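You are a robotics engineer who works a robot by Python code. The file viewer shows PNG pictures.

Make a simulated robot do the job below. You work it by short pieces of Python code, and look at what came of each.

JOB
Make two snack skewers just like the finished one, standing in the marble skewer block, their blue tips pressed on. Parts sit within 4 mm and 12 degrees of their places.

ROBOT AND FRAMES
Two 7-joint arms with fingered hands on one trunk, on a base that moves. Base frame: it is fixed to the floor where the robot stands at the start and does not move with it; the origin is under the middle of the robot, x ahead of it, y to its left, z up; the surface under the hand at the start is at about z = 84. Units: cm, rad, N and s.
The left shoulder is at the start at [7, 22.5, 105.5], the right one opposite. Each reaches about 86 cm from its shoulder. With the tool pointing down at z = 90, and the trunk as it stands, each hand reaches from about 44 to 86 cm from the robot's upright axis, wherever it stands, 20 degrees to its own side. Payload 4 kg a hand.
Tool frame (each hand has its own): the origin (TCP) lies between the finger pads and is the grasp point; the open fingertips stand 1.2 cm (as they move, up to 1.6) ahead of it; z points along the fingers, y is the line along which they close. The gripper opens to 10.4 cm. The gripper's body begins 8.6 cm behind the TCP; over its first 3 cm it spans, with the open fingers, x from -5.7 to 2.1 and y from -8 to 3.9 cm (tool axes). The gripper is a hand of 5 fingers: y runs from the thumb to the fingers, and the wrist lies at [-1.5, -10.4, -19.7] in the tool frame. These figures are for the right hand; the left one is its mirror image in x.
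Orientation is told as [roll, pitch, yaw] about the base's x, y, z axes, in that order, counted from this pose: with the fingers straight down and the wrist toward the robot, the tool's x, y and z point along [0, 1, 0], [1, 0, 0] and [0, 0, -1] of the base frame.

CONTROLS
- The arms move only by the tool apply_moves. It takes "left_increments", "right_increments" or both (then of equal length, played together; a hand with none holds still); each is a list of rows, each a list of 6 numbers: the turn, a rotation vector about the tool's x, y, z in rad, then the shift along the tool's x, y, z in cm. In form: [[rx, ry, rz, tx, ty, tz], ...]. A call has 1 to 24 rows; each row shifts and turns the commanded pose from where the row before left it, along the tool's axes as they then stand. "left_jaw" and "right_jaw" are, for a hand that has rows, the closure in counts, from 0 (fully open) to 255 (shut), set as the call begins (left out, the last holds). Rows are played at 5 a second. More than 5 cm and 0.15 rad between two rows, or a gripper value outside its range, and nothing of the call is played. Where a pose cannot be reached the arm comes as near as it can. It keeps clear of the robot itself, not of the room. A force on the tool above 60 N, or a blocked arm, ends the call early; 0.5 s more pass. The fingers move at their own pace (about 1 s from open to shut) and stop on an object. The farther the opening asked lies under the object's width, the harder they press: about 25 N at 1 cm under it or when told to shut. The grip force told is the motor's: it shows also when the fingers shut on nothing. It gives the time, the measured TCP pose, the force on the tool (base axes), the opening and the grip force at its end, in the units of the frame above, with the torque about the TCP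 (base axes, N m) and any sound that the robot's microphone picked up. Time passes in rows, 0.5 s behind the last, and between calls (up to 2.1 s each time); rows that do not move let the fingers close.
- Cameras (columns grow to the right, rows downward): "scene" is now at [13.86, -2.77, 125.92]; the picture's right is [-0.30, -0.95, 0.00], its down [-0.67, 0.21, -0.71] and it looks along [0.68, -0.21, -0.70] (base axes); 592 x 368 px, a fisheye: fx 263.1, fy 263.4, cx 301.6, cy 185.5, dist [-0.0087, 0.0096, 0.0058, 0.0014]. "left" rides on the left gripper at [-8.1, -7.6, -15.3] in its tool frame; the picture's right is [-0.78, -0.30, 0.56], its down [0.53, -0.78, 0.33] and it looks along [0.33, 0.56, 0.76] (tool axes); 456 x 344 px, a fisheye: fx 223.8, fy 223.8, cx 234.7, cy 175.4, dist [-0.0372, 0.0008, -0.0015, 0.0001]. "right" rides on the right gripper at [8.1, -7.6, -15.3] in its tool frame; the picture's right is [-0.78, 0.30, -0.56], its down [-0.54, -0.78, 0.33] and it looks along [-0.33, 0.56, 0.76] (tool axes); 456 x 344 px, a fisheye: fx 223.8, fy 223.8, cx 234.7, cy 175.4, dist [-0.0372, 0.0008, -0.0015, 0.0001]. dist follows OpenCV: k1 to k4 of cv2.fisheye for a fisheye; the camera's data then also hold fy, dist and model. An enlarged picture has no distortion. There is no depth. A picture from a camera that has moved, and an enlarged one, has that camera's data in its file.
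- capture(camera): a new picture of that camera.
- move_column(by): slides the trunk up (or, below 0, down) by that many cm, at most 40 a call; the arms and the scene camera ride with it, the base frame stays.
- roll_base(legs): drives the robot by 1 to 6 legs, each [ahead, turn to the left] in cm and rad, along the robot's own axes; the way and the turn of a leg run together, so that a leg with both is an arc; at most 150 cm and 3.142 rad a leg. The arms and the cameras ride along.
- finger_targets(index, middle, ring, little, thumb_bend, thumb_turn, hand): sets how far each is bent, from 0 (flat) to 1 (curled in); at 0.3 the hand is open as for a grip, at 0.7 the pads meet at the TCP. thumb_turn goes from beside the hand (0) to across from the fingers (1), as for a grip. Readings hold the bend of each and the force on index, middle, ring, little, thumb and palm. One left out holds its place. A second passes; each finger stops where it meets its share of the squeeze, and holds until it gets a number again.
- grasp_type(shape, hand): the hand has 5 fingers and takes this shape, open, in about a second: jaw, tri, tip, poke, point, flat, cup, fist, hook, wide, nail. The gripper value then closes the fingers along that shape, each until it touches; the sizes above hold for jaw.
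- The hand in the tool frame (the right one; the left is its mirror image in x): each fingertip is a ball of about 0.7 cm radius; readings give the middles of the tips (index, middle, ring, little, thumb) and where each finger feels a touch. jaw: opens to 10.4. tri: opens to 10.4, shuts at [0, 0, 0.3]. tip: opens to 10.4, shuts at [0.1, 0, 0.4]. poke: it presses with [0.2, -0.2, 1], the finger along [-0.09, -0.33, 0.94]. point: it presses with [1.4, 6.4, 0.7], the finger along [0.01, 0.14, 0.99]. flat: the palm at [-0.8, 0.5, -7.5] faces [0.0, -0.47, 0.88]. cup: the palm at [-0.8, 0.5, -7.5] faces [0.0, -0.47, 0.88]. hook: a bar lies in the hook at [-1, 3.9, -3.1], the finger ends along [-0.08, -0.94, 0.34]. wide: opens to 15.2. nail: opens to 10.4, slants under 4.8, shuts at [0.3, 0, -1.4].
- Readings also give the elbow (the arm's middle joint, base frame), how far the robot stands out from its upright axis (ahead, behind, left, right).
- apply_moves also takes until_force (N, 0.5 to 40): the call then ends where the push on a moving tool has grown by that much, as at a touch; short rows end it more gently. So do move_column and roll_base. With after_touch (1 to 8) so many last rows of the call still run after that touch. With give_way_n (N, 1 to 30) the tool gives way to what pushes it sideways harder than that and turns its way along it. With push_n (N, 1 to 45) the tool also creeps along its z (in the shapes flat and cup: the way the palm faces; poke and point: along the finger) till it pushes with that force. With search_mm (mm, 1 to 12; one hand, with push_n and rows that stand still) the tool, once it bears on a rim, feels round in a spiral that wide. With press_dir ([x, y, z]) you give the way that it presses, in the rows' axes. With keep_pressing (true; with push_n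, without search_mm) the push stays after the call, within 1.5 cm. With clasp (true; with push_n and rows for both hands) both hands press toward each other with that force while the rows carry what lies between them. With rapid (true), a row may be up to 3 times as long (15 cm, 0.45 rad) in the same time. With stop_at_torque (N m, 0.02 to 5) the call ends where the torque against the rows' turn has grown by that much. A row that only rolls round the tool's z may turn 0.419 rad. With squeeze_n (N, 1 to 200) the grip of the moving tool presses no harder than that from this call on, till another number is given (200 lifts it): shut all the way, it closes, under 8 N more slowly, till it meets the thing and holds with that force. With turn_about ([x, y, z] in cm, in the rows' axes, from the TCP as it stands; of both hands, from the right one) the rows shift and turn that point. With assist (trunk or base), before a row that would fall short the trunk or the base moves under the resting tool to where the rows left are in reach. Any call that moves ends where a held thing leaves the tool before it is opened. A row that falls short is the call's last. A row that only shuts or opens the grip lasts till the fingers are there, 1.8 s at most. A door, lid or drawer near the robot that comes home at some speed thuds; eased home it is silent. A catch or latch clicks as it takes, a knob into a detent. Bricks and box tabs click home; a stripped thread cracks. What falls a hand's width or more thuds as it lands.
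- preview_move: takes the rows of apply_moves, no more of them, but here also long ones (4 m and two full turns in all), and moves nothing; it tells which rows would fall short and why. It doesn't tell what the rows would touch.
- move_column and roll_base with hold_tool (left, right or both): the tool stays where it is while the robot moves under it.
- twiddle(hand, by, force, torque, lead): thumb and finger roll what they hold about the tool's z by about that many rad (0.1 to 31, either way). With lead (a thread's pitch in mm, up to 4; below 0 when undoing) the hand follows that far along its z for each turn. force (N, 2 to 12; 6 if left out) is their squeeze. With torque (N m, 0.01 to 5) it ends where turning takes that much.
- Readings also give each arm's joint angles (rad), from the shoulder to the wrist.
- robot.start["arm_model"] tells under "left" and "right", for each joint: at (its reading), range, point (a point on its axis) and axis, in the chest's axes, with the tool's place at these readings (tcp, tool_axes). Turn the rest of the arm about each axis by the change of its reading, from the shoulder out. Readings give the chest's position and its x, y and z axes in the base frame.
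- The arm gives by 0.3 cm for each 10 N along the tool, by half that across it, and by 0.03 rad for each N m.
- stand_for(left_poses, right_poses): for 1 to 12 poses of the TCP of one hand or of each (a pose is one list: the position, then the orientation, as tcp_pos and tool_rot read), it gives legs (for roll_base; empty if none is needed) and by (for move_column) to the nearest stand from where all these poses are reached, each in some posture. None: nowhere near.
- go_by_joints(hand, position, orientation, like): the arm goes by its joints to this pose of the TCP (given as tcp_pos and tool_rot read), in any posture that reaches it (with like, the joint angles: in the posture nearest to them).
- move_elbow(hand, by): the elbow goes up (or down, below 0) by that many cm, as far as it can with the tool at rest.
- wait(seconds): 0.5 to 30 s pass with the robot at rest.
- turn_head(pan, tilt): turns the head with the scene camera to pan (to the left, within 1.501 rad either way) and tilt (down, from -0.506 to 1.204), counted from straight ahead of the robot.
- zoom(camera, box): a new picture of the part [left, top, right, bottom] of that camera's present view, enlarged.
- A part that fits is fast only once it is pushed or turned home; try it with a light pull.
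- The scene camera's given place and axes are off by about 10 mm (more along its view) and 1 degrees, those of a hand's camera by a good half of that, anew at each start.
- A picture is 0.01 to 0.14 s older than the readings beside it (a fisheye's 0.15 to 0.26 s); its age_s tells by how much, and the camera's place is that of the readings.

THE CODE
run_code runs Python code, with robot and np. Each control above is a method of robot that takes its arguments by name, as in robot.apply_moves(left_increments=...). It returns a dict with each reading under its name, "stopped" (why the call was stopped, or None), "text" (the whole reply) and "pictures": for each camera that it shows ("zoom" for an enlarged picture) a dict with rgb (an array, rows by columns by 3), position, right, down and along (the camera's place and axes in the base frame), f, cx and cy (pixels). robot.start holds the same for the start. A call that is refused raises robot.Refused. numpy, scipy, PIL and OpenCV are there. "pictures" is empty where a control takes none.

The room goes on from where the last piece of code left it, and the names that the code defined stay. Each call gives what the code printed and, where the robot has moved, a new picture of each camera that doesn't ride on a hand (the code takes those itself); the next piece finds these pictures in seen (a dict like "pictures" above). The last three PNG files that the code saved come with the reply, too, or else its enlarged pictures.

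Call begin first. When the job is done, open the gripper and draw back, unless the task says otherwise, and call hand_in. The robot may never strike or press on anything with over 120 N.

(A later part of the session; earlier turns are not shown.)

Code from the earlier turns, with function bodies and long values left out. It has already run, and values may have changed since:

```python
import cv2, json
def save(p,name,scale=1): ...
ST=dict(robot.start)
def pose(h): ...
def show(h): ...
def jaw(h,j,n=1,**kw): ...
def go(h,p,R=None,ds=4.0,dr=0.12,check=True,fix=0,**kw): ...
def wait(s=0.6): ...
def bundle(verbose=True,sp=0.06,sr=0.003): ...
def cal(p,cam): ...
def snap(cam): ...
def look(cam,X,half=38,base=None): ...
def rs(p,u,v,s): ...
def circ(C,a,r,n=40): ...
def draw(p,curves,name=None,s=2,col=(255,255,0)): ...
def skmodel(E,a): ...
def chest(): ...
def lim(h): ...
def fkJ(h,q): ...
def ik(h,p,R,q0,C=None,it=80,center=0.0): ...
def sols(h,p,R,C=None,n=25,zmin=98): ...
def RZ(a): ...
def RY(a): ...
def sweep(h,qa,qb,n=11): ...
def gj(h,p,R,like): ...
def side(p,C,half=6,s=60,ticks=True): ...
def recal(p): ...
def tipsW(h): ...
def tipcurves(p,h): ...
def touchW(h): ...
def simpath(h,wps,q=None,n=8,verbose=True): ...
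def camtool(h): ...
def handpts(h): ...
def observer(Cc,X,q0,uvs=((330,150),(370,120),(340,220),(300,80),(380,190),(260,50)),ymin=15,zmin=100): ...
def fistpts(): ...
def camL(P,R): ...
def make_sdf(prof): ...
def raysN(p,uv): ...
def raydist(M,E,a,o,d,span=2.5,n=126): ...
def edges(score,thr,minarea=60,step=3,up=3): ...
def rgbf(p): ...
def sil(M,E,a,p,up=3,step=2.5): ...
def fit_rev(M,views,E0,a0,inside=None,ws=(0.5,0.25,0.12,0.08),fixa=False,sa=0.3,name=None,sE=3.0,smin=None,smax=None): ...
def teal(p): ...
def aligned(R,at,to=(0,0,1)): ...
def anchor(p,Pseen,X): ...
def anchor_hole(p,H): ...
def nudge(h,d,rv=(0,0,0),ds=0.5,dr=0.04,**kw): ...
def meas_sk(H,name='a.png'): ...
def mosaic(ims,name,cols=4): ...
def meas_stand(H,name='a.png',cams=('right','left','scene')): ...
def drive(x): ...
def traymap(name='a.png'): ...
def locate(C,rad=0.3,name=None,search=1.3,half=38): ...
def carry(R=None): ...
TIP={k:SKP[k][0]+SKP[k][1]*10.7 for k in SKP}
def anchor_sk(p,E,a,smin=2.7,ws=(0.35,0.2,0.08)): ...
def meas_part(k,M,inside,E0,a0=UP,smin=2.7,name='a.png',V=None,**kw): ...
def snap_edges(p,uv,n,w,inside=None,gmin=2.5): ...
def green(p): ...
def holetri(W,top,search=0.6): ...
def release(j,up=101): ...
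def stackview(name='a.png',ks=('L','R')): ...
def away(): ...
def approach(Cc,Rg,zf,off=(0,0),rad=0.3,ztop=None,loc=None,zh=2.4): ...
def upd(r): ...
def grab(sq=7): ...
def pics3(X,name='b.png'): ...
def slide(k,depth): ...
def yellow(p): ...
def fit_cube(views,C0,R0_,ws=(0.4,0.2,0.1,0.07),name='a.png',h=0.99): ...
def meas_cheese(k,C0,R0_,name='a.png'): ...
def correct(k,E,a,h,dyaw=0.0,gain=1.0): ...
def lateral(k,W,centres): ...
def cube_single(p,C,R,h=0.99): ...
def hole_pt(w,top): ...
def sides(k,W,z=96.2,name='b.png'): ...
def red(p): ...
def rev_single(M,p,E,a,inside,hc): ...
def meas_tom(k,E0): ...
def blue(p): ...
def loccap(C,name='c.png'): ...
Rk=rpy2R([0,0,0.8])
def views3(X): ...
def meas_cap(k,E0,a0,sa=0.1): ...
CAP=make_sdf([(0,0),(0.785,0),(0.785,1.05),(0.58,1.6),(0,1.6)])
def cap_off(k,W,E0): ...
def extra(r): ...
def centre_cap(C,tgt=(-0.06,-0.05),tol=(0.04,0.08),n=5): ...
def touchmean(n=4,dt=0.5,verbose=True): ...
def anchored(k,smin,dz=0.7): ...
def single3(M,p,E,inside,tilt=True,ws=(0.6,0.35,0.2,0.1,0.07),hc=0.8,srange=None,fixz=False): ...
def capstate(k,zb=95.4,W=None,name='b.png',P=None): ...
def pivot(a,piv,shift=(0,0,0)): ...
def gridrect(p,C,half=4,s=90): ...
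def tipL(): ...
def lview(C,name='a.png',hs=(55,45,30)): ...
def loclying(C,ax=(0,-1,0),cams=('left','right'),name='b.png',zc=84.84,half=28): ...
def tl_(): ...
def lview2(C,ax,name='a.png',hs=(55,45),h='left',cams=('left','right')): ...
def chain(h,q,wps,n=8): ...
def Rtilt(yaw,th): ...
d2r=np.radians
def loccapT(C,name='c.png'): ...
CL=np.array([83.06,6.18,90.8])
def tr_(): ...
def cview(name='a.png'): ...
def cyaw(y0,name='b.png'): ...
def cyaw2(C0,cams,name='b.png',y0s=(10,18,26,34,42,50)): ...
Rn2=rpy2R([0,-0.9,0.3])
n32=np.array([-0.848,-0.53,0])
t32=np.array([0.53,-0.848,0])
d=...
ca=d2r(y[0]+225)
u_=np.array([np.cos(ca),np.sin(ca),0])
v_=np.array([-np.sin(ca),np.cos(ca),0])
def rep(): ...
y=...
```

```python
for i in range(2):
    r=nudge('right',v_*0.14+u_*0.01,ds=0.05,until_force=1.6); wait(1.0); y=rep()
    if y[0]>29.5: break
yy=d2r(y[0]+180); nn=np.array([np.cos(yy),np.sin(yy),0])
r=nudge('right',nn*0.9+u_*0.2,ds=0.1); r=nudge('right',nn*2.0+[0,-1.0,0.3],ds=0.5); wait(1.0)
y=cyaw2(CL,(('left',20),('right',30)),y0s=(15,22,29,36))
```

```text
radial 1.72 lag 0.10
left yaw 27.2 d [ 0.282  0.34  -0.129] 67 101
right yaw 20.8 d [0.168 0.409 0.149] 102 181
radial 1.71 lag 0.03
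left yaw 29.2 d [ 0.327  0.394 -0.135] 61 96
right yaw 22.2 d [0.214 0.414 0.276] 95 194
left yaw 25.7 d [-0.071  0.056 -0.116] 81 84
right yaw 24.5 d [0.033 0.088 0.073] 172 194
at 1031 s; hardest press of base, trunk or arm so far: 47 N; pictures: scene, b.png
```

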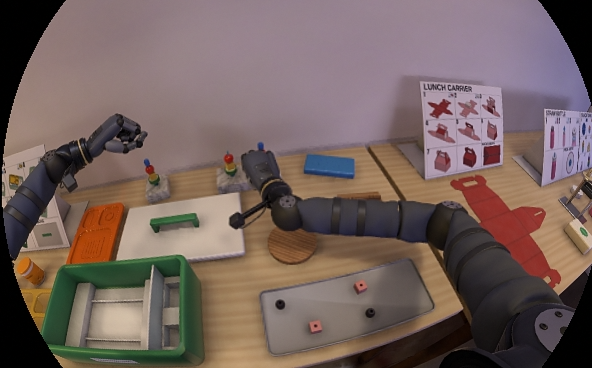

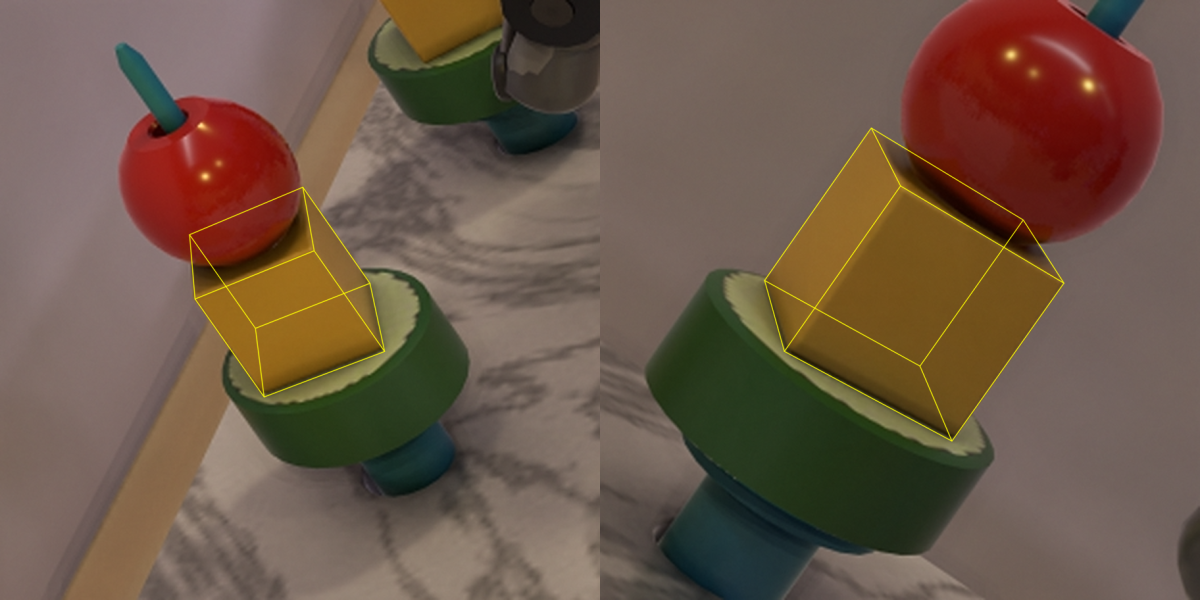

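```python
pol=lambda a,rr: CL+np.array([rr*np.cos(d2r(a)),rr*np.sin(d2r(a)),0.2])
r=nudge('right',pol(218,2.3)-tr_(),ds=0.3,until_force=1.6); wait(0.6)
r=nudge('right',pol(228,1.82)-tr_(),ds=0.08,until_force=1.6); wait(0.8)
for a_ in (236,241,245):
    r=nudge('right',pol(a_,1.8)-tr_(),ds=0.05,until_force=1.6); wait(1.0); d=tr_()-CL; print('polar',np.degrees(np.arctan2(d[1],d[0]))%360,np.hypot(d[0],d[1])); y=cyaw2(CL,(('left',20),('right',34)),y0s=(22,29,36))
    if y[0]>33: break
nn=np.array([np.cos(d2r(215)),np.sin(d2r(215)),0])
r=nudge('right',nn*0.9,ds=0.1); r=nudge('right',nn*2.0+[0,-0.5,0.3],ds=0.5); wait(1.0)
y=cyaw2(CL,(('left',20),('right',30)),y0s=(15,22,29,36,43))
```

```text
polar 237.619527233808 1.6828422833916346
left yaw 29.5 d [ 0.231  0.23  -0.09 ] 70 89
right yaw 19.9 d [0.224 0.21  0.139] 121 179
polar 239.2787121561115 1.9207281028619463
left yaw 28.8 d [ 0.149  0.175 -0.086] 69 97
right yaw 23.2 d [0.156 0.231 0.239] 136 185
polar 253.2403755974408 1.703539315250885
left yaw 28.5 d [ 0.131  0.221 -0.141] 71 103
right yaw 24.3 d [0.086 0.212 0.21 ] 141 202
left yaw 26.6 d [-0.067  0.059 -0.116] 80 83
right yaw 25.6 d [0.02  0.063 0.06 ] 177 200
at 1048 s; hardest press of base, trunk or arm so far: 47 N; pictures: scene, b.png
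```

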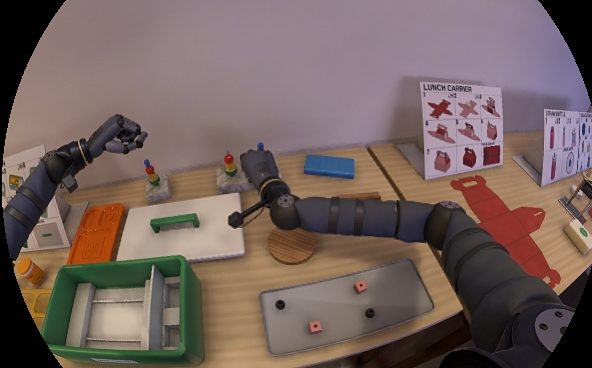

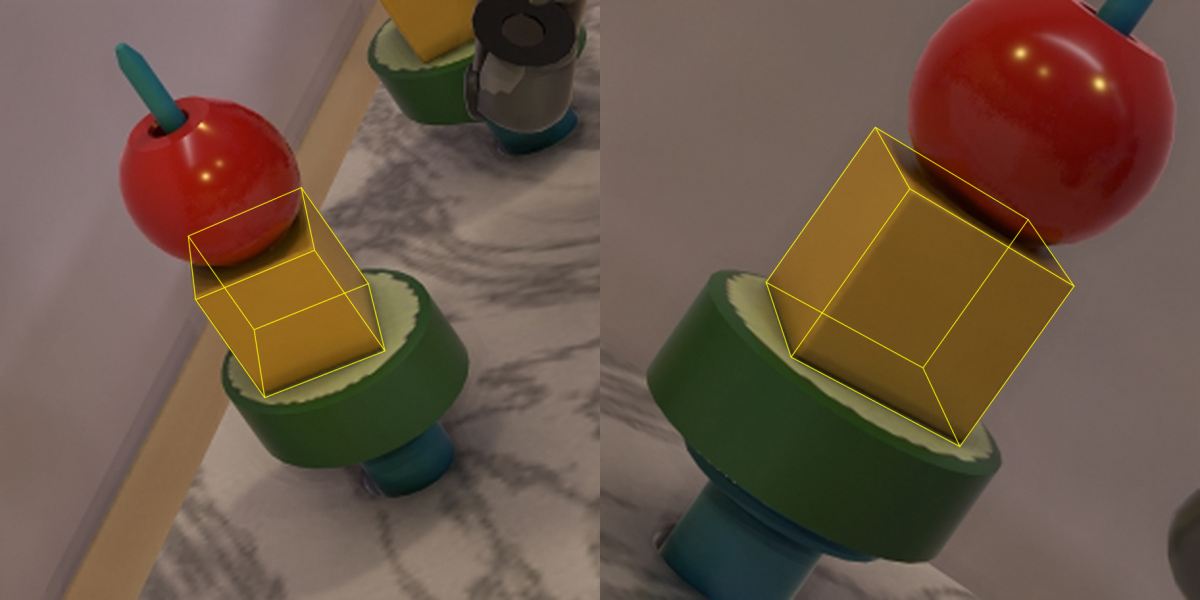

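```python
r=go('right',[73,0,99],Rn2,ds=1.5); r=go('right',[70.6,-8.45,98],Rk,ds=2,dr=0.1); print(extra(r),ST['right_elbow'],ST['right_joint angles'])
r=upd(robot.grasp_type(shape='tip',hand='right')); r=jaw('right',190,n=4)
r=go('right',[70.65,-8.45,88.2],Rk,ds=1.2); wait(1.0); show('right')
Cc=loccapT(np.array([70.65,-8.45,85.2]))
p,R=pose('right'); ih=R.T@(Cc-p); print('in hand',ih)
r=nudge('right',R@np.array([ih[0]+0.03,ih[1]+0.05,0])+[0,0,86.4-p[2]],ds=0.25,until_force=2); wait(1.0)
Cc=loccapT(Cc); p,R=pose('right'); ih=R.T@(Cc-p); print('in hand',ih)
```

```text
['hardest press of base, trunk or arm so far: 47 N', 'stops so far: 1'] [45.69, -41.54, 117.08] [1.709, 0.672, -1.635, 1.655, 1.553, -0.951, 0.215]
right t 1058.9 pos [70.58, -8.3, 88.16] rot [0.0, 0.001, 0.799] F [0.5, 0.1, 0.3] open 2.7 grip 0.0 ff [0.0, 0.0, 0.0, 0.1, 0.0, 0.0] stop None
cap [70.706 -8.605 84.07 ] [(110, 114, -0.001)]
in hand [-0.303 -0.128  2.49 ]
cap [70.452 -8.613 84.07 ] [(87, 92, -0.003)]
in hand [-0.021 -0.304  0.81 ]
at 1062 s; hardest press of base, trunk or arm so far: 47 N; pictures: scene, c.png
```

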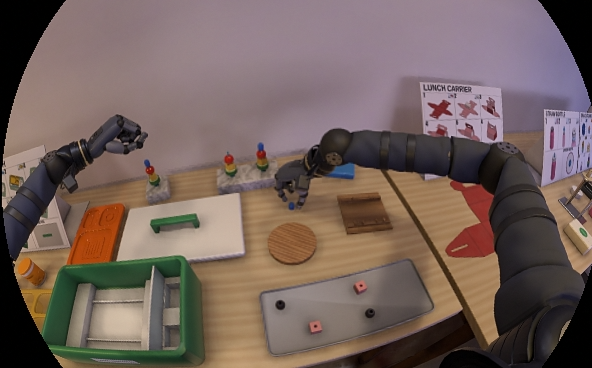

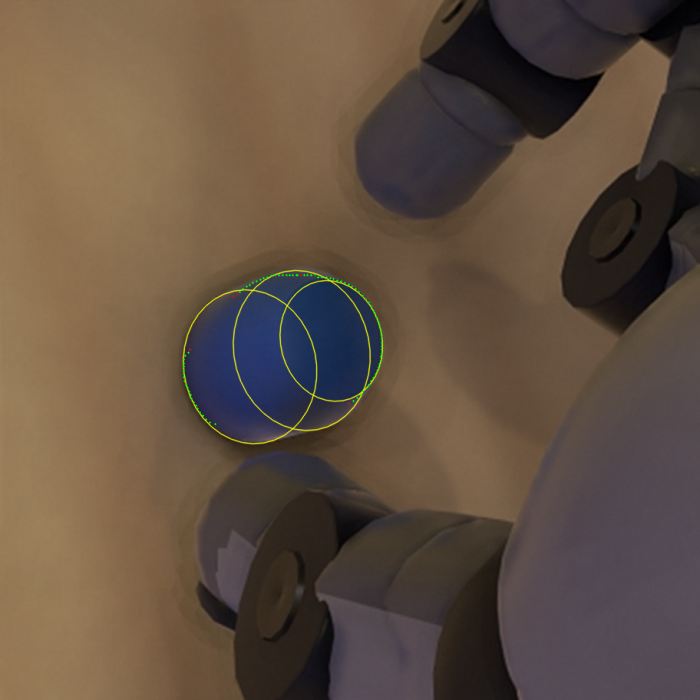

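```python
r=nudge('right',R@np.array([0,-0.2,0])+[0,0,85.45-p[2]],ds=0.12,until_force=2); wait(1.0); show('right')
def centreT(C,tgt=(-0.06,-0.05),tol=(0.05,0.1),n=4):
    for i in range(n):
        C=loccapT(C); p,R=pose('right'); ih=R.T@(C-p); d=np.array([ih[0]-tgt[0],ih[1]-tgt[1],0]); print('in hand',ih)
        if abs(d[0])<tol[0] and abs(d[1])<tol[1]: break
        nudge('right',R@d*0.8); wait(1.0)
    return C
Cc=centreT(Cc)
r=jaw('right',255,n=6,squeeze_n=6); show('right'); tx=touchmean(5); print(tx)
B=look('right',Cc,half=45); save(B,'a.png',1.5)
```

```text
right t 1064.8 pos [70.55, -8.69, 85.5] rot [0.0, 0.001, 0.799] F [-0.2, -0.1, 0.4] open 2.7 grip 0.0 ff [0.0, 0.0, 0.0, 0.0, 0.0, 0.1] stop None
cap [70.572 -8.539 84.07 ] [(92, 99, 0.007)]
in hand [ 0.09   0.124 -0.17 ]
cap [70.543 -8.663 84.07 ] [(92, 99, 0.007)]
in hand [-0.138 -0.066 -0.28 ]
cap [70.546 -8.657 84.07 ] [(91, 98, 0.006)]
in hand [-0.129 -0.052 -0.27 ]
cap [70.558 -8.605 84.07 ] [(90, 99, 0.004)]
in hand [ 0.026 -0.033 -0.26 ]
right t 1072.8 pos [70.65, -8.51, 85.41] rot [0.0, 0.001, 0.799] F [0.1, -0.4, -1.1] open 1.15 grip 6.4 ff [5.0, 0.0, 0.0, 0.0, 5.3, 0.0] stop None
t 1075.4 touch [-0.108  0.926  0.364] [-0.006 -0.688  0.276] ff [4.96 5.2 ] open 1.15 tips [0.07, 1.43, 0.42] [-0.04, -1.27, 0.33]
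-0.05700000000000001
at 1075 s; hardest press of base, trunk or arm so far: 47 N; pictures: scene, c.png, a.png
```

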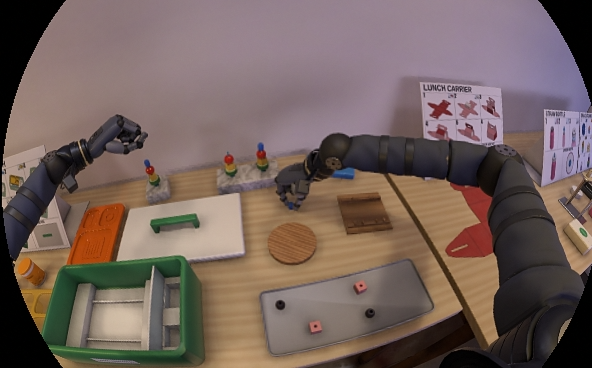

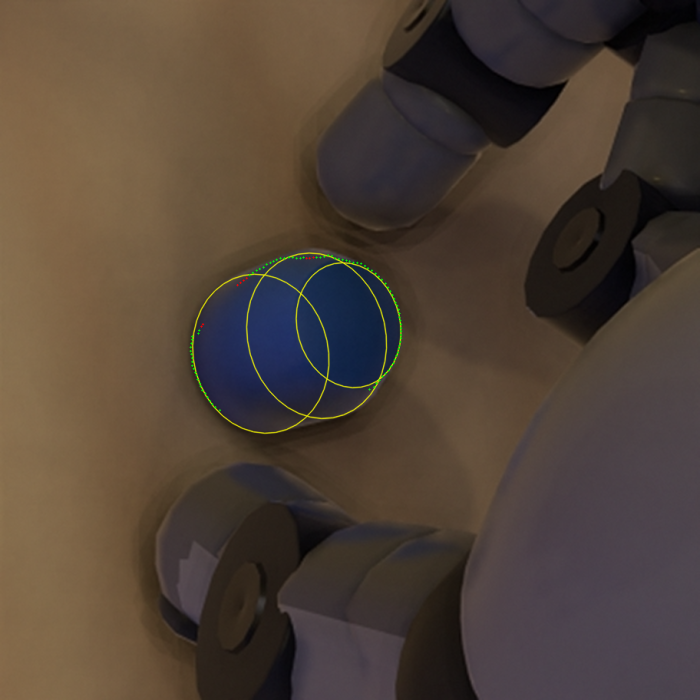

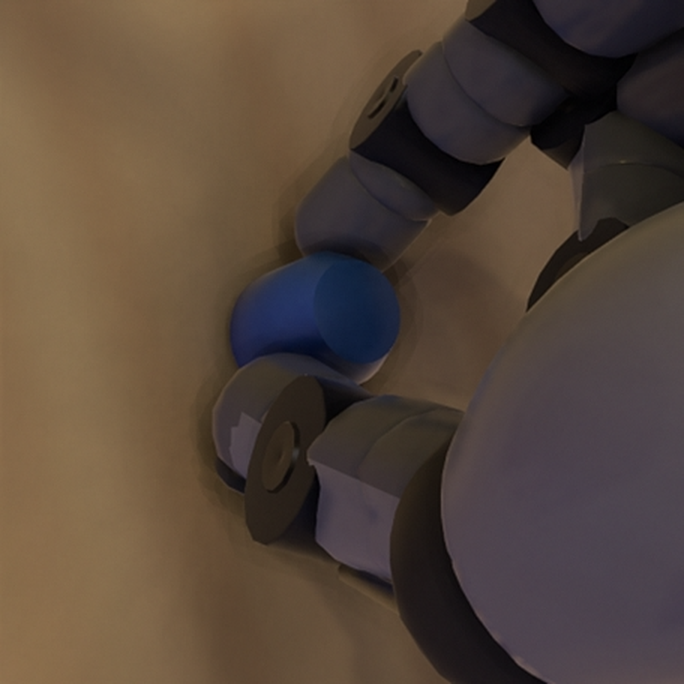

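```python
r=jaw('right',255,n=2,squeeze_n=17); show('right'); print(ST['right_touch'])
touchmean(3); 
r=jaw('right',255,n=2,squeeze_n=6); show('right'); touchmean(6)
B=look('right',Cc,half=45); save(B,'a.png',1.5)
```

```text
right t 1076.2 pos [70.65, -8.51, 85.41] rot [0.0, 0.001, 0.799] F [-0.6, 0.0, 0.1] open 1.08 grip 17.2 ff [14.7, 0.0, 0.1, 0.0, 15.4, 0.0] stop None
[[0.06, 1.03, 0.4], None, None, None, [0.06, -0.58, 0.24]]
t 1077.7 touch [0.03 0.9  0.4 ] [ 0.023 -0.703  0.313] ff [15.2   15.767] open 1.01 tips [0.08, 1.33, 0.46] [0.05, -1.17, 0.32]
right t 1078.5 pos [70.65, -8.51, 85.41] rot [0.0, 0.001, 0.799] F [0.7, -0.2, -0.7] open 1.03 grip 7.5 ff [7.7, 0.1, 0.0, 0.0, 7.8, 0.0] stop None
t 1081.5 touch [0.01  0.913 0.397] [-0.003 -0.693  0.338] ff [5.267 5.483] open 1.01 tips [0.02, 1.35, 0.4] [0.15, -1.2, 0.27]
at 1082 s; hardest press of base, trunk or arm so far: 47 N; pictures: scene, a.png
```

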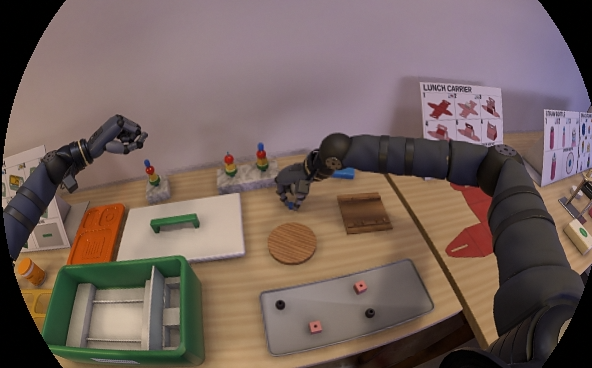

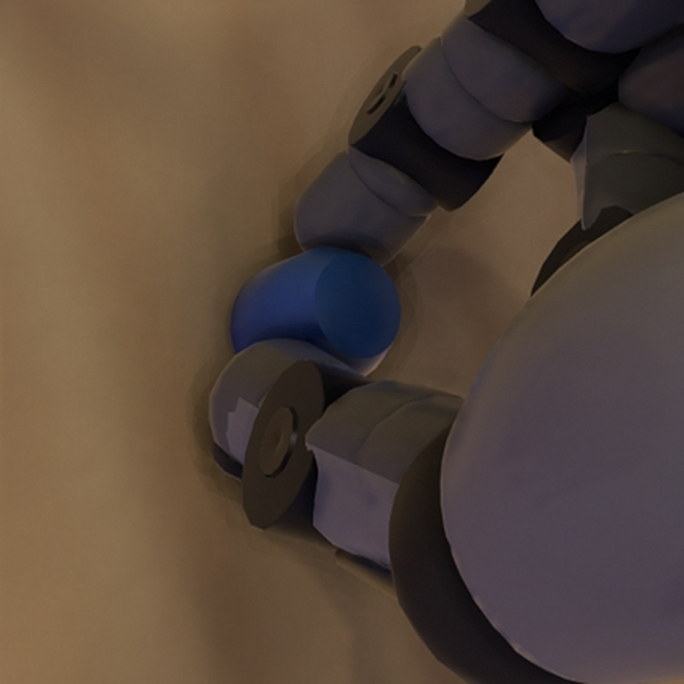

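```python
k='L'
r=nudge('right',[0,0,2],ds=0.5); r=go('right',[71,-8,100.5],Rk,ds=2); print(ST['right_touch'],ST['right_finger forces'])
Et=np.array([0.0,0.1,1.34])
r=go('right',TIP[k]+[0,0,3.4]-Rk@Et,Rk,ds=2); r=go('right',TIP[k]+[0,0,1.1]-Rk@Et,Rk,ds=0.5,until_force=3); wait(1.2); show('right'); print(extra(r),ST['right_touch'],ST['right_elbow'])
W=anchored(k,9.5,0.9); p,R=pose('right')
E,off=cap_off(k,W,p+R@Et); sides(k,W,z=96.5)
```

```text
[[-0.02, 0.78, 0.35], None, None, None, [-0.05, -0.73, 0.44]] [5.6, 0.0, 0.0, 0.0, 5.9, 0.1]
right t 1089.9 pos [82.95, 6.28, 98.06] rot [0.003, 0.0, 0.791] F [0.4, -0.1, -0.3] open 1.03 grip 5.7 ff [5.3, 0.0, 0.1, 0.0, 5.8, 0.0] stop None
['hardest press of base, trunk or arm so far: 47 N', 'stops so far: 1'] [[-0.01, 0.8, 0.43], None, None, None, [-0.04, -0.7, 0.39]] [51.59, -20.77, 116.13]
  anchor right [0.045 0.058] 33
  anchor left [0.157 0.123] 36
  anchor scene [0.113 0.046] 31
bottom - tip [ 0.07  -0.088  1.061] [(69, 79, -0.001), (45, 45, 0.004)]
  lateral [0.094 0.008 0.098] -> [ 0.064 -0.092] res [-0.005  0.     0.002]
at 1090 s; hardest press of base, trunk or arm so far: 47 N; pictures: scene, a.png, b.png
```

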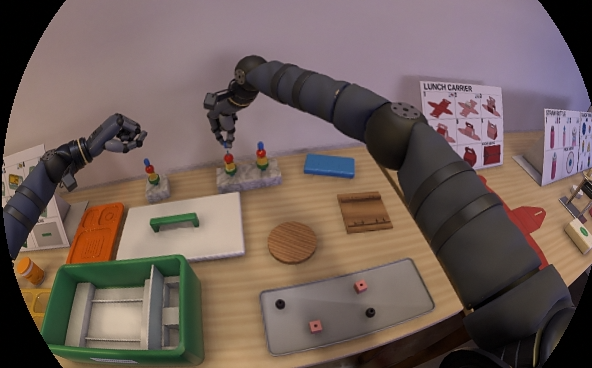

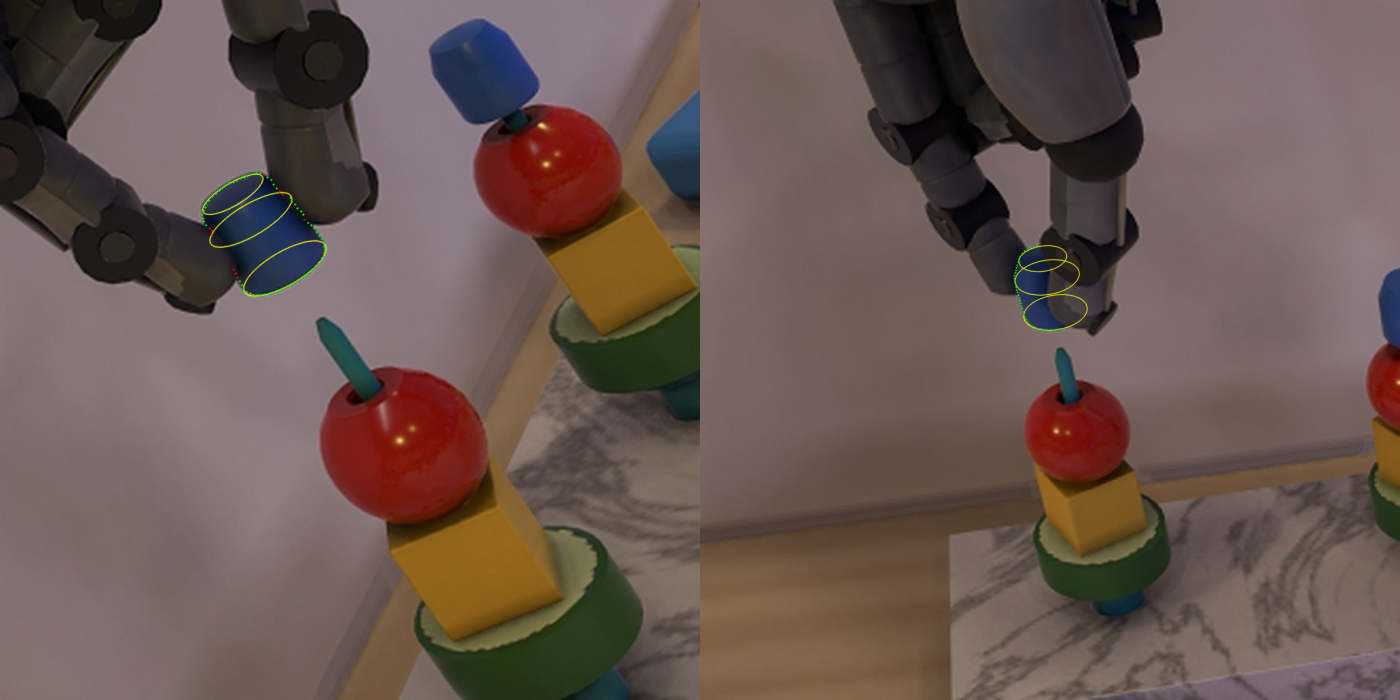

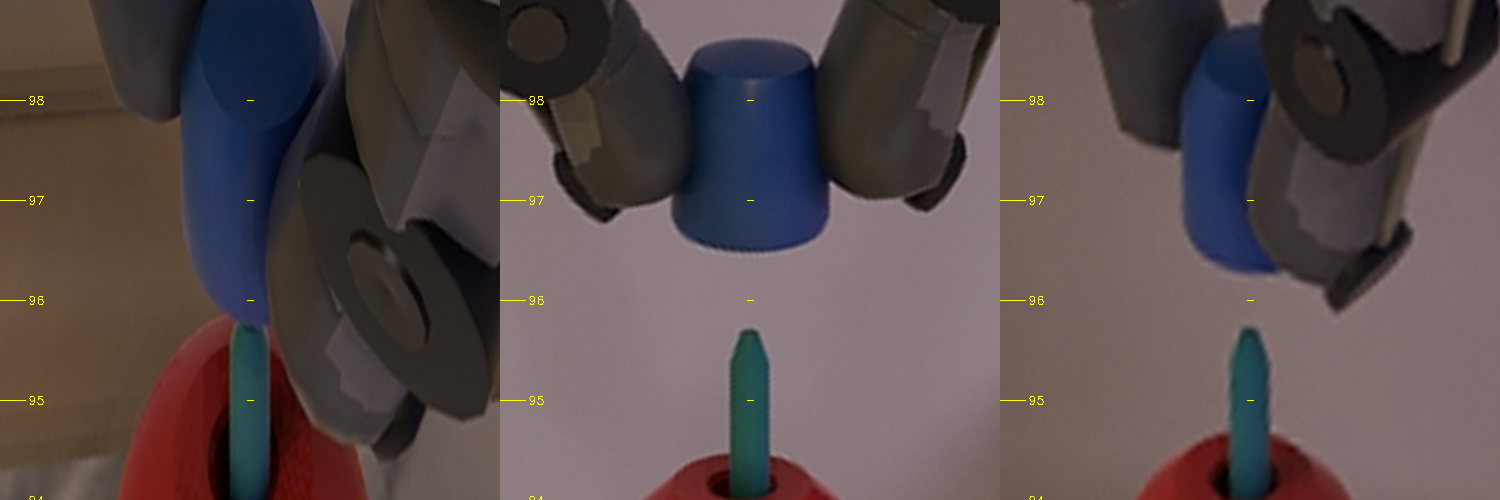

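```python
r=nudge('right',[-off[0],-off[1],-0.7],ds=0.12,until_force=2); wait(1.2); show('right')
for i in range(3):
    W=anchored(k,9.5,0.7); p,R=pose('right'); E,off=cap_off(k,W,p+R@Et)
    if np.hypot(*off)<0.07: break
    r=nudge('right',[-off[0]*0.9,-off[1]*0.9,0],ds=0.1); wait(1.2)
sides(k,W,z=96.2); print(ST['right_touch'],ST['right_finger forces'])
```

```text
right t 1092.6 pos [82.91, 6.15, 97.35] rot [0.003, 0.0, 0.791] F [0.4, 0.2, -0.2] open 1.03 grip 5.8 ff [5.4, 0.1, 0.1, 0.0, 5.7, 0.1] stop None
no skewer edges in right
  anchor right [0. 0.] 0
  anchor left [0.156 0.14 ] 36
  anchor scene [0.112 0.186] 28
bottom - tip [ 0.03  -0.067  0.355] [(64, 74, 0.001), (16, 26, -0.001)]
  lateral [0.15  0.019 0.068] -> [ 0.039 -0.085] res [-0.066  0.005  0.021]
no skewer edges in right
  anchor right [ 0.083 -0.089] 0
  anchor left [0.156 0.135] 36
  anchor scene [0.115 0.09 ] 28
bottom - tip [0.005 0.008 0.426] [(67, 76, 0.003), (35, 45, -0.007)]
  lateral [ 0.095  0.008 -0.01 ] -> [-0.004 -0.016] res [-0.079  0.006  0.025]
[[-0.01, 0.84, 0.42], None, None, None, [0.05, -0.61, 0.38]] [5.5, 0.0, 0.0, 0.1, 5.8, 0.0]
at 1095 s; hardest press of base, trunk or arm so far: 47 N; pictures: scene, a.png, b.png
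```

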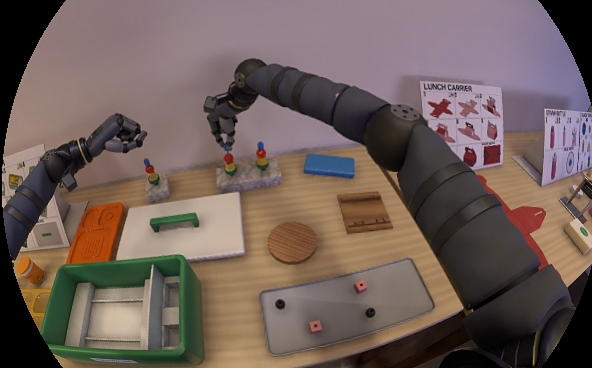

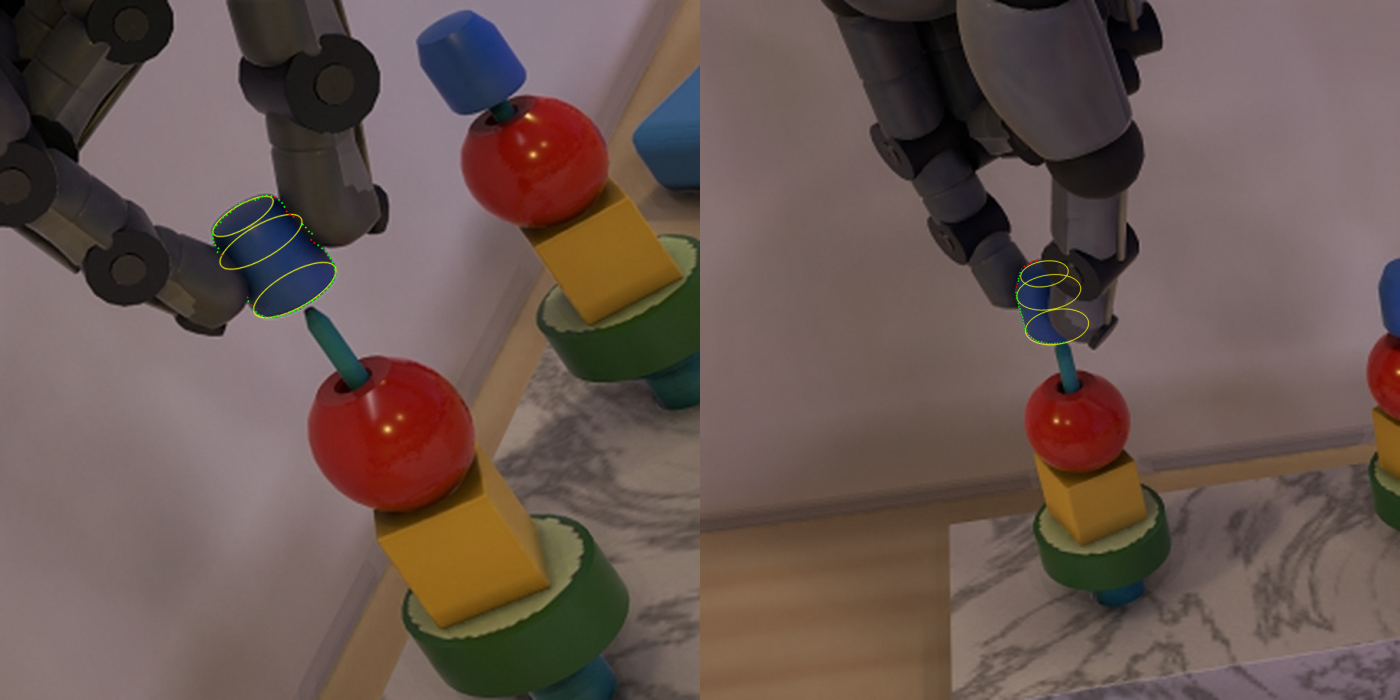

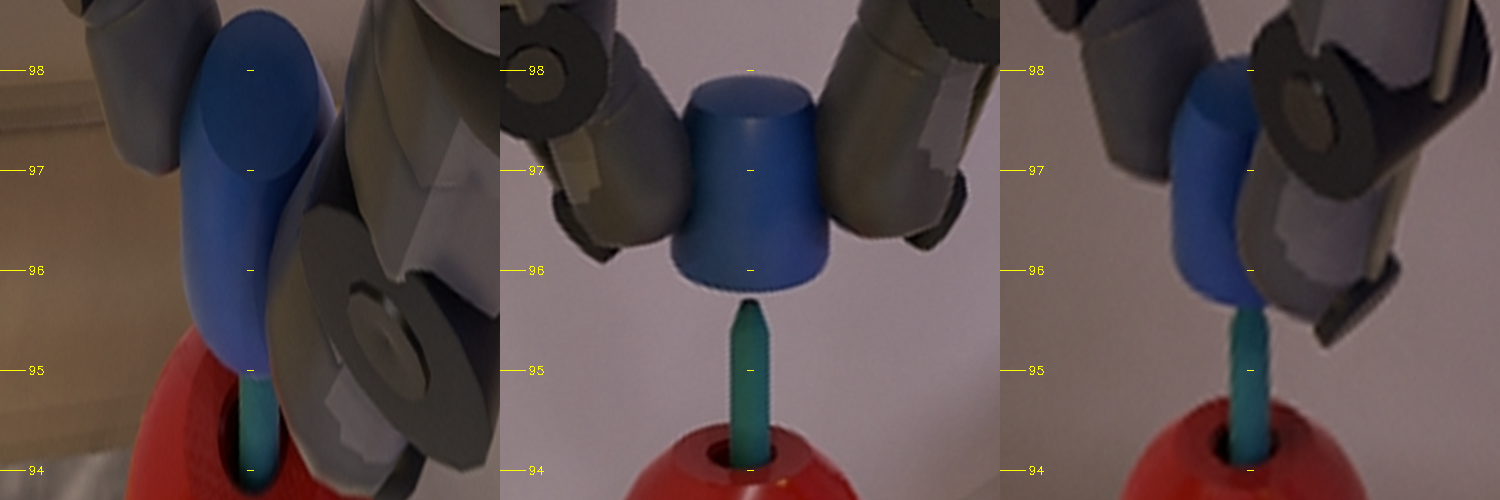

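```python
r=nudge('right',[0,0,-0.95],ds=0.06,until_force=2); wait(1.0); show('right'); print(ST['right_mean force'],ST['right_touch'],[l for l in extra(r) if 'heard' in l])
st=capstate(k,zb=95.35)
```

```text
STOPPED stopped in row 16 (right hand): the force on the tool changed by as much as was asked; the commanded pose now lies on the row's line, as far along as the tool got
right t 1099.6 pos [82.84, 6.25, 96.61] rot [0.003, 0.0, 0.791] F [0.4, 0.8, 1.5] open 1.24 grip 5.6 ff [5.6, 0.0, 0.0, 0.0, 5.9, 0.0] stop None
[-0.01, 0.09, 0.85] [[0.05, 0.9, 0.4], None, None, None, [0.0, -0.71, 0.33]] []
   left cap lat 0.236 tilt -0.032 (n 64)  shaft lat -0.176 (n 13)  tomato lat 0.133 dz -0.09  gap over tomato 1.204
   scene cap lat 0.162 tilt -0.077 (n 45)  shaft lat 0.150 (n 17)  tomato lat 0.118 dz 0.02  gap over tomato 1.167
{'cap': array([-0.154, -0.184]), 'tilt': array([-0.02 ,  0.075]), 'shaft': array([ 0.318, -0.109]), 'gap': np.float64(1.1852606907654746)}
at 1100 s; hardest press of base, trunk or arm so far: 47 N; pictures: scene, b.png
```

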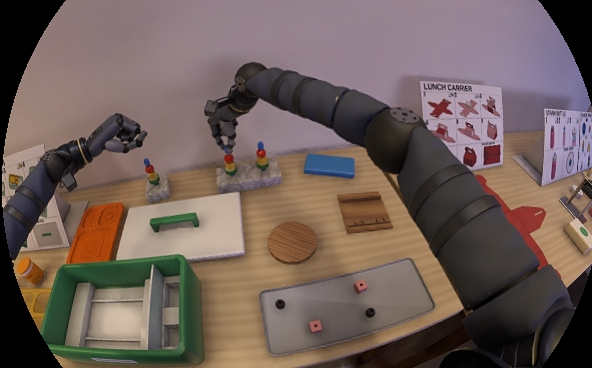

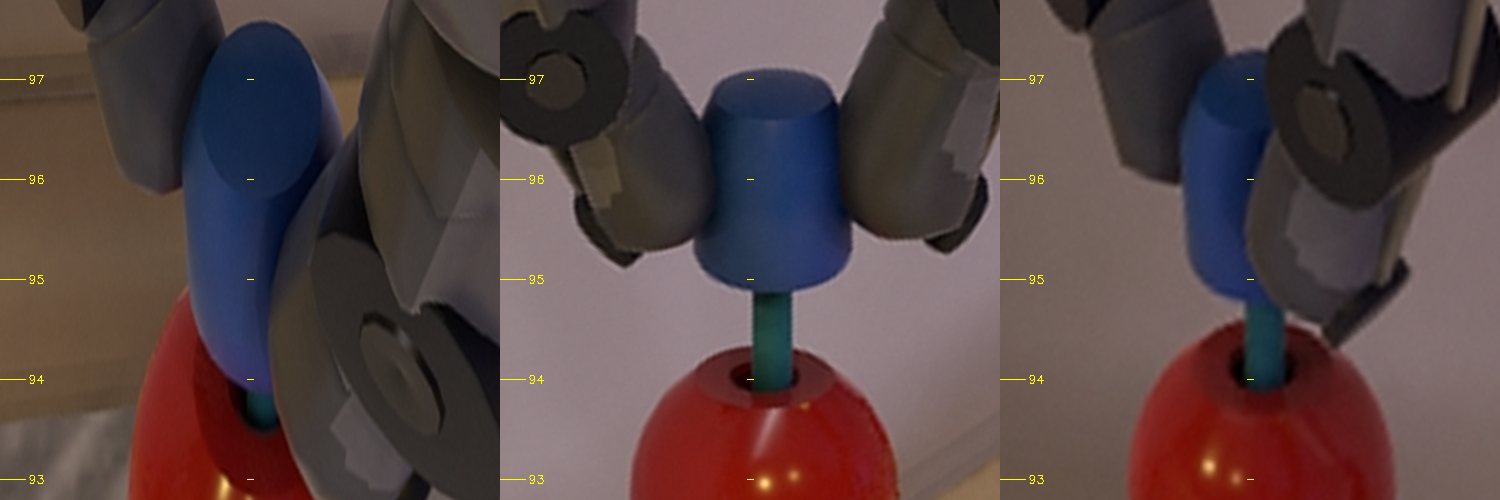

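```python
p,R=pose('right'); r=pivot(st['tilt']*0.85,p+[0,0,-1.0]); wait(1.0); show('right'); print(ST['right_mean force'],ST['right_touch'])
st=capstate(k,zb=95.35)
```

```text
right t 1101.7 pos [82.97, 6.18, 96.64] rot [0.051, -0.035, 0.79] F [-0.6, 0.6, 0.2] open 1.24 grip 6.4 ff [5.6, 0.1, 0.0, 0.0, 5.7, 0.0] stop None
[0.23, 0.13, 0.39] [[0.05, 0.84, 0.36], None, None, None, [0.01, -0.7, 0.27]]
   left cap lat 0.205 tilt -0.008 (n 70)  shaft lat 0.185 (n 29)  tomato lat 0.104 dz -0.07  gap over tomato 1.222
   scene cap lat 0.180 tilt -0.021 (n 47)  shaft lat 0.154 (n 20)  tomato lat 0.117 dz 0.05  gap over tomato 1.181
{'cap': array([-0.104, -0.196]), 'tilt': array([-0.006,  0.02 ]), 'shaft': array([-0.101, -0.168]), 'gap': np.float64(1.2011664865746212)}
at 1102 s; hardest press of base, trunk or arm so far: 47 N; pictures: scene, b.png
```

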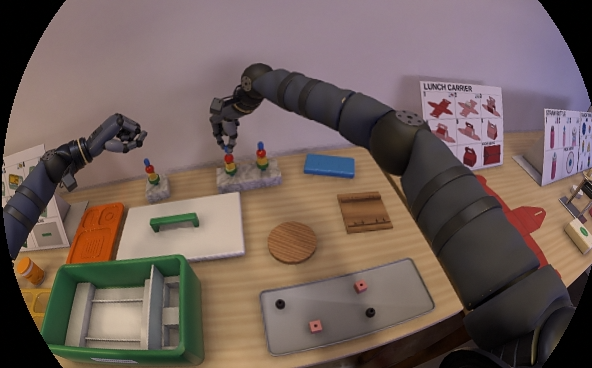

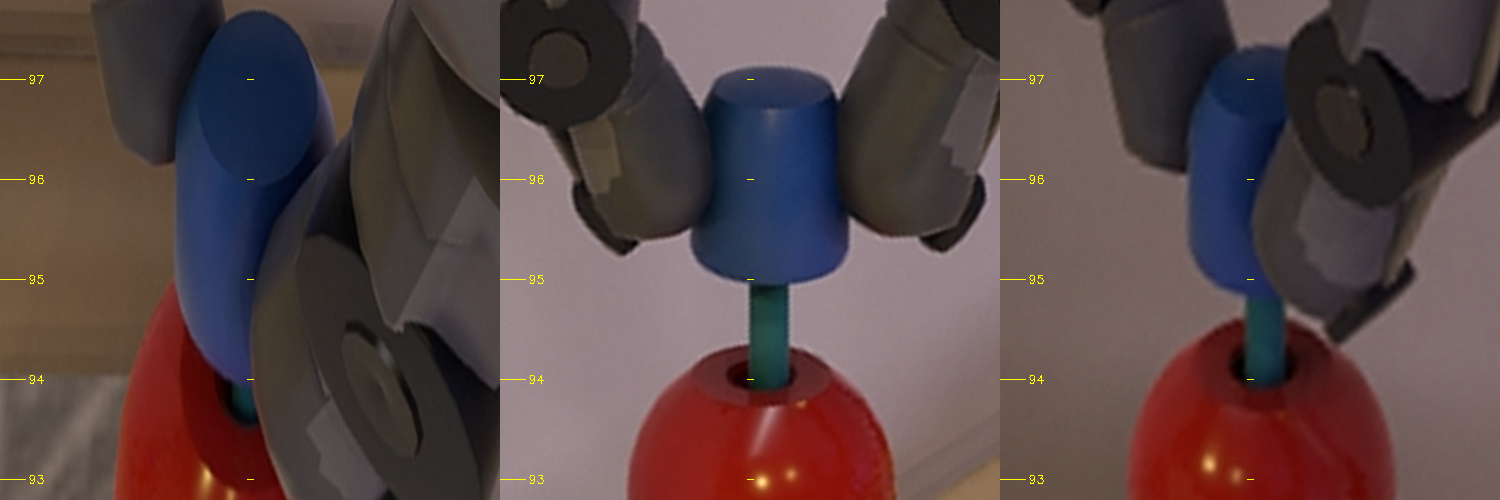

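```python
r=jaw('right',255,n=2,squeeze_n=17); show('right'); print(ST['right_touch'])
assert min(ST['right_finger forces'][0],ST['right_finger forces'][4])>9
r=nudge('right',[0,0,-0.7],ds=0.08,until_force=6); show('right'); h1=[l for l in extra(r) if 'heard' in l]; print(h1,ST['right_touch'])
st=capstate(k,zb=95.1)
```

```text
right t 1102.5 pos [82.98, 6.18, 96.6] rot [0.051, -0.035, 0.79] F [0.4, 0.5, -0.7] open 0.95 grip 7.3 ff [0.1, 0.0, 0.0, 0.0, 0.0, 0.0] stop None
None
Traceback (most recent call last):
  File "code165", line 2, in <module>
    assert min(ST['right_finger forces'][0],ST['right_finger forces'][4])>9
           ^^^^^^^^^^^^^^^^^^^^^^^^^^^^^^^^^^^^^^^^^^^^^^^^^^^^^^^^^^^^^^^^
AssertionError
at 1102 s; hardest press of base, trunk or arm so far: 47 N; pictures: scene
```

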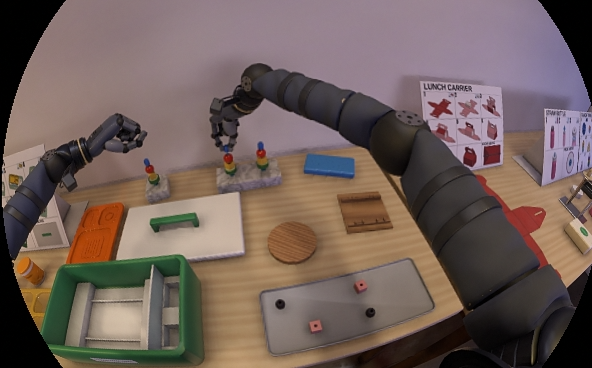

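```python
print(extra(r),r['stopped'])
W=views3(TIP[k]+[0,0,0.3]); mosaic([side(w,np.array([TIP[k][0],TIP[k][1],95.3]),half=3.0,s=85) for w in W],'b.png',3)
mosaic([cv2.resize(np.asarray(v['rgb']).astype(np.uint8),(600,600)) for v in W],'a.png',3)
```

```text
['hardest press of base, trunk or arm so far: 47 N', 'stops so far: 1'] None
at 1104 s; hardest press of base, trunk or arm so far: 47 N; pictures: b.png, a.png
```

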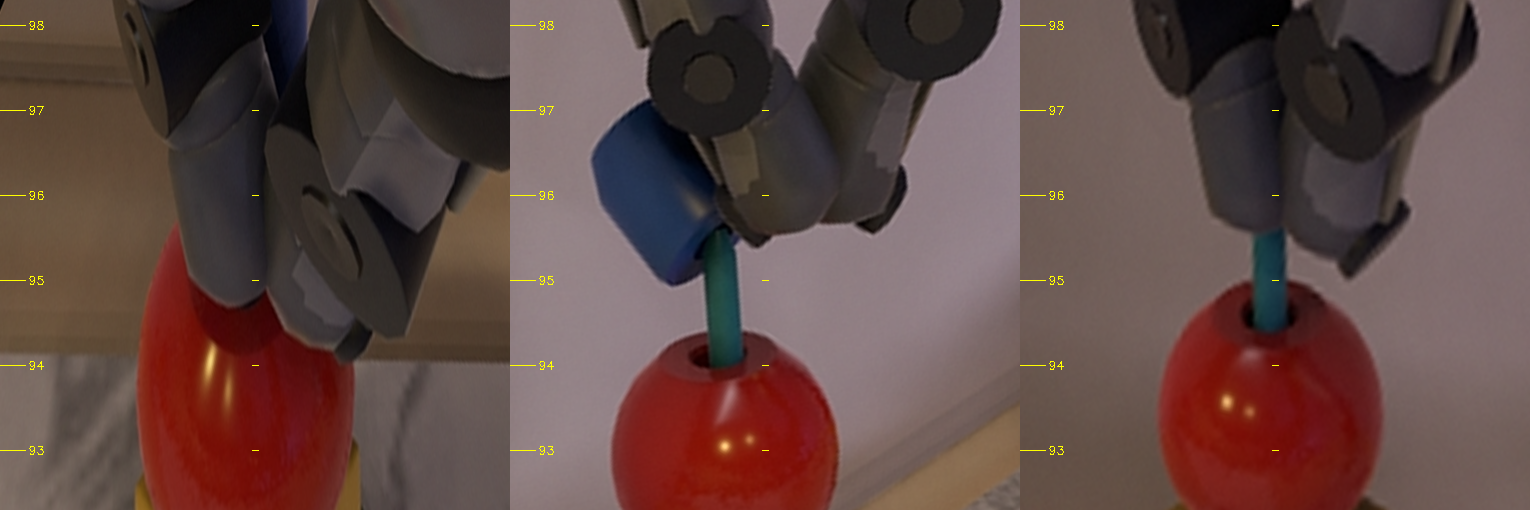

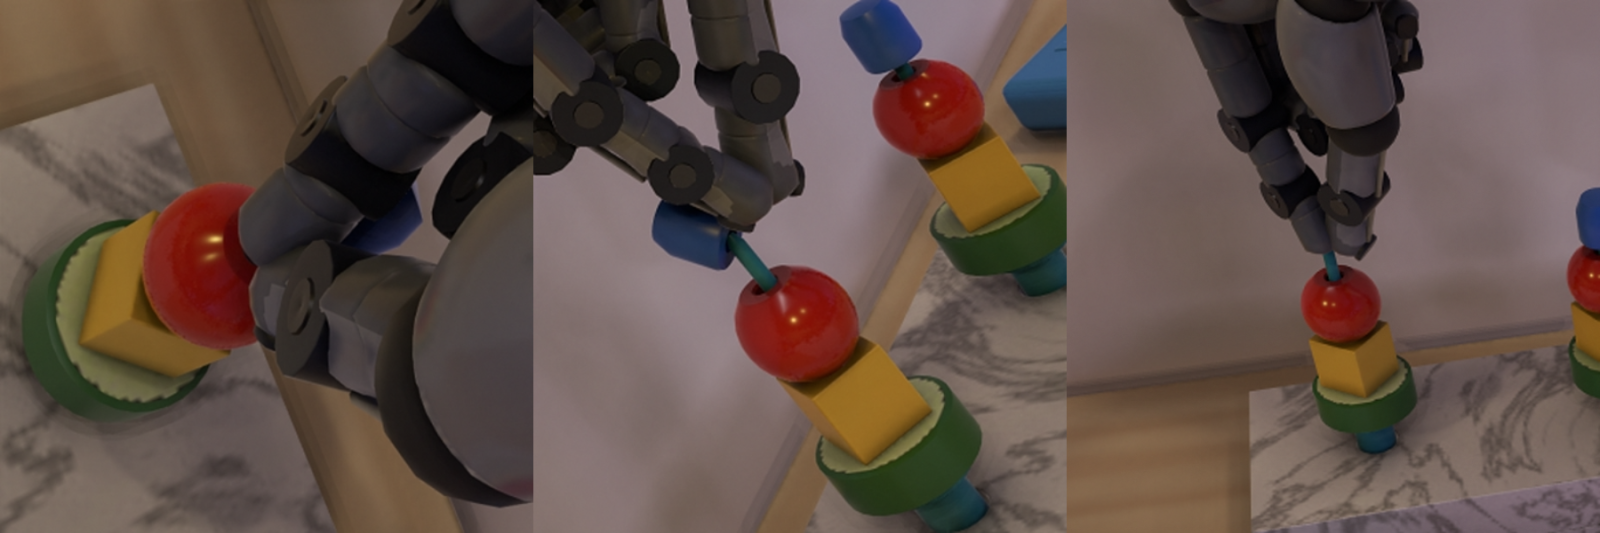

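```python
X=np.array([84.0,6.3,96.0])
V=[look('left',X,half=16),look('right',X,half=36),look('scene',X,half=10)]
mosaic([cv2.resize(np.asarray(v['rgb']).astype(np.uint8),(800,800),interpolation=cv2.INTER_CUBIC) for v in V[:2]],'a.png',2)
E,a,q=fit_rev(CAP,V[:2],[84.0,6.3,95.4],[0.7,0.05,0.7],blue,name='b.png',ws=(0.6,0.4,0.25,0.12,0.08)); print(E,a,q)
print(ST['right_fingertips'],tipsW('right'))
```

```text
[83.919  6.229 95.351] [0.745 0.11  0.658] [(62, 66, 0.0), (30, 35, 0.004)]
[[0.62, 0.19, 0.05], [-0.83, -0.19, -5.86], [-2.51, -0.39, -6.54], [-3.59, -0.47, -6.99], [-0.22, -0.21, -0.05]] [[ 82.672   6.753  96.588]
 [ 83.504   5.107 102.4  ]
 [ 84.565   3.745 102.986]
 [ 85.282   2.903 103.377]
 [ 82.989   5.874  96.631]]
at 1104 s; hardest press of base, trunk or arm so far: 47 N; pictures: a.png, b.png
```

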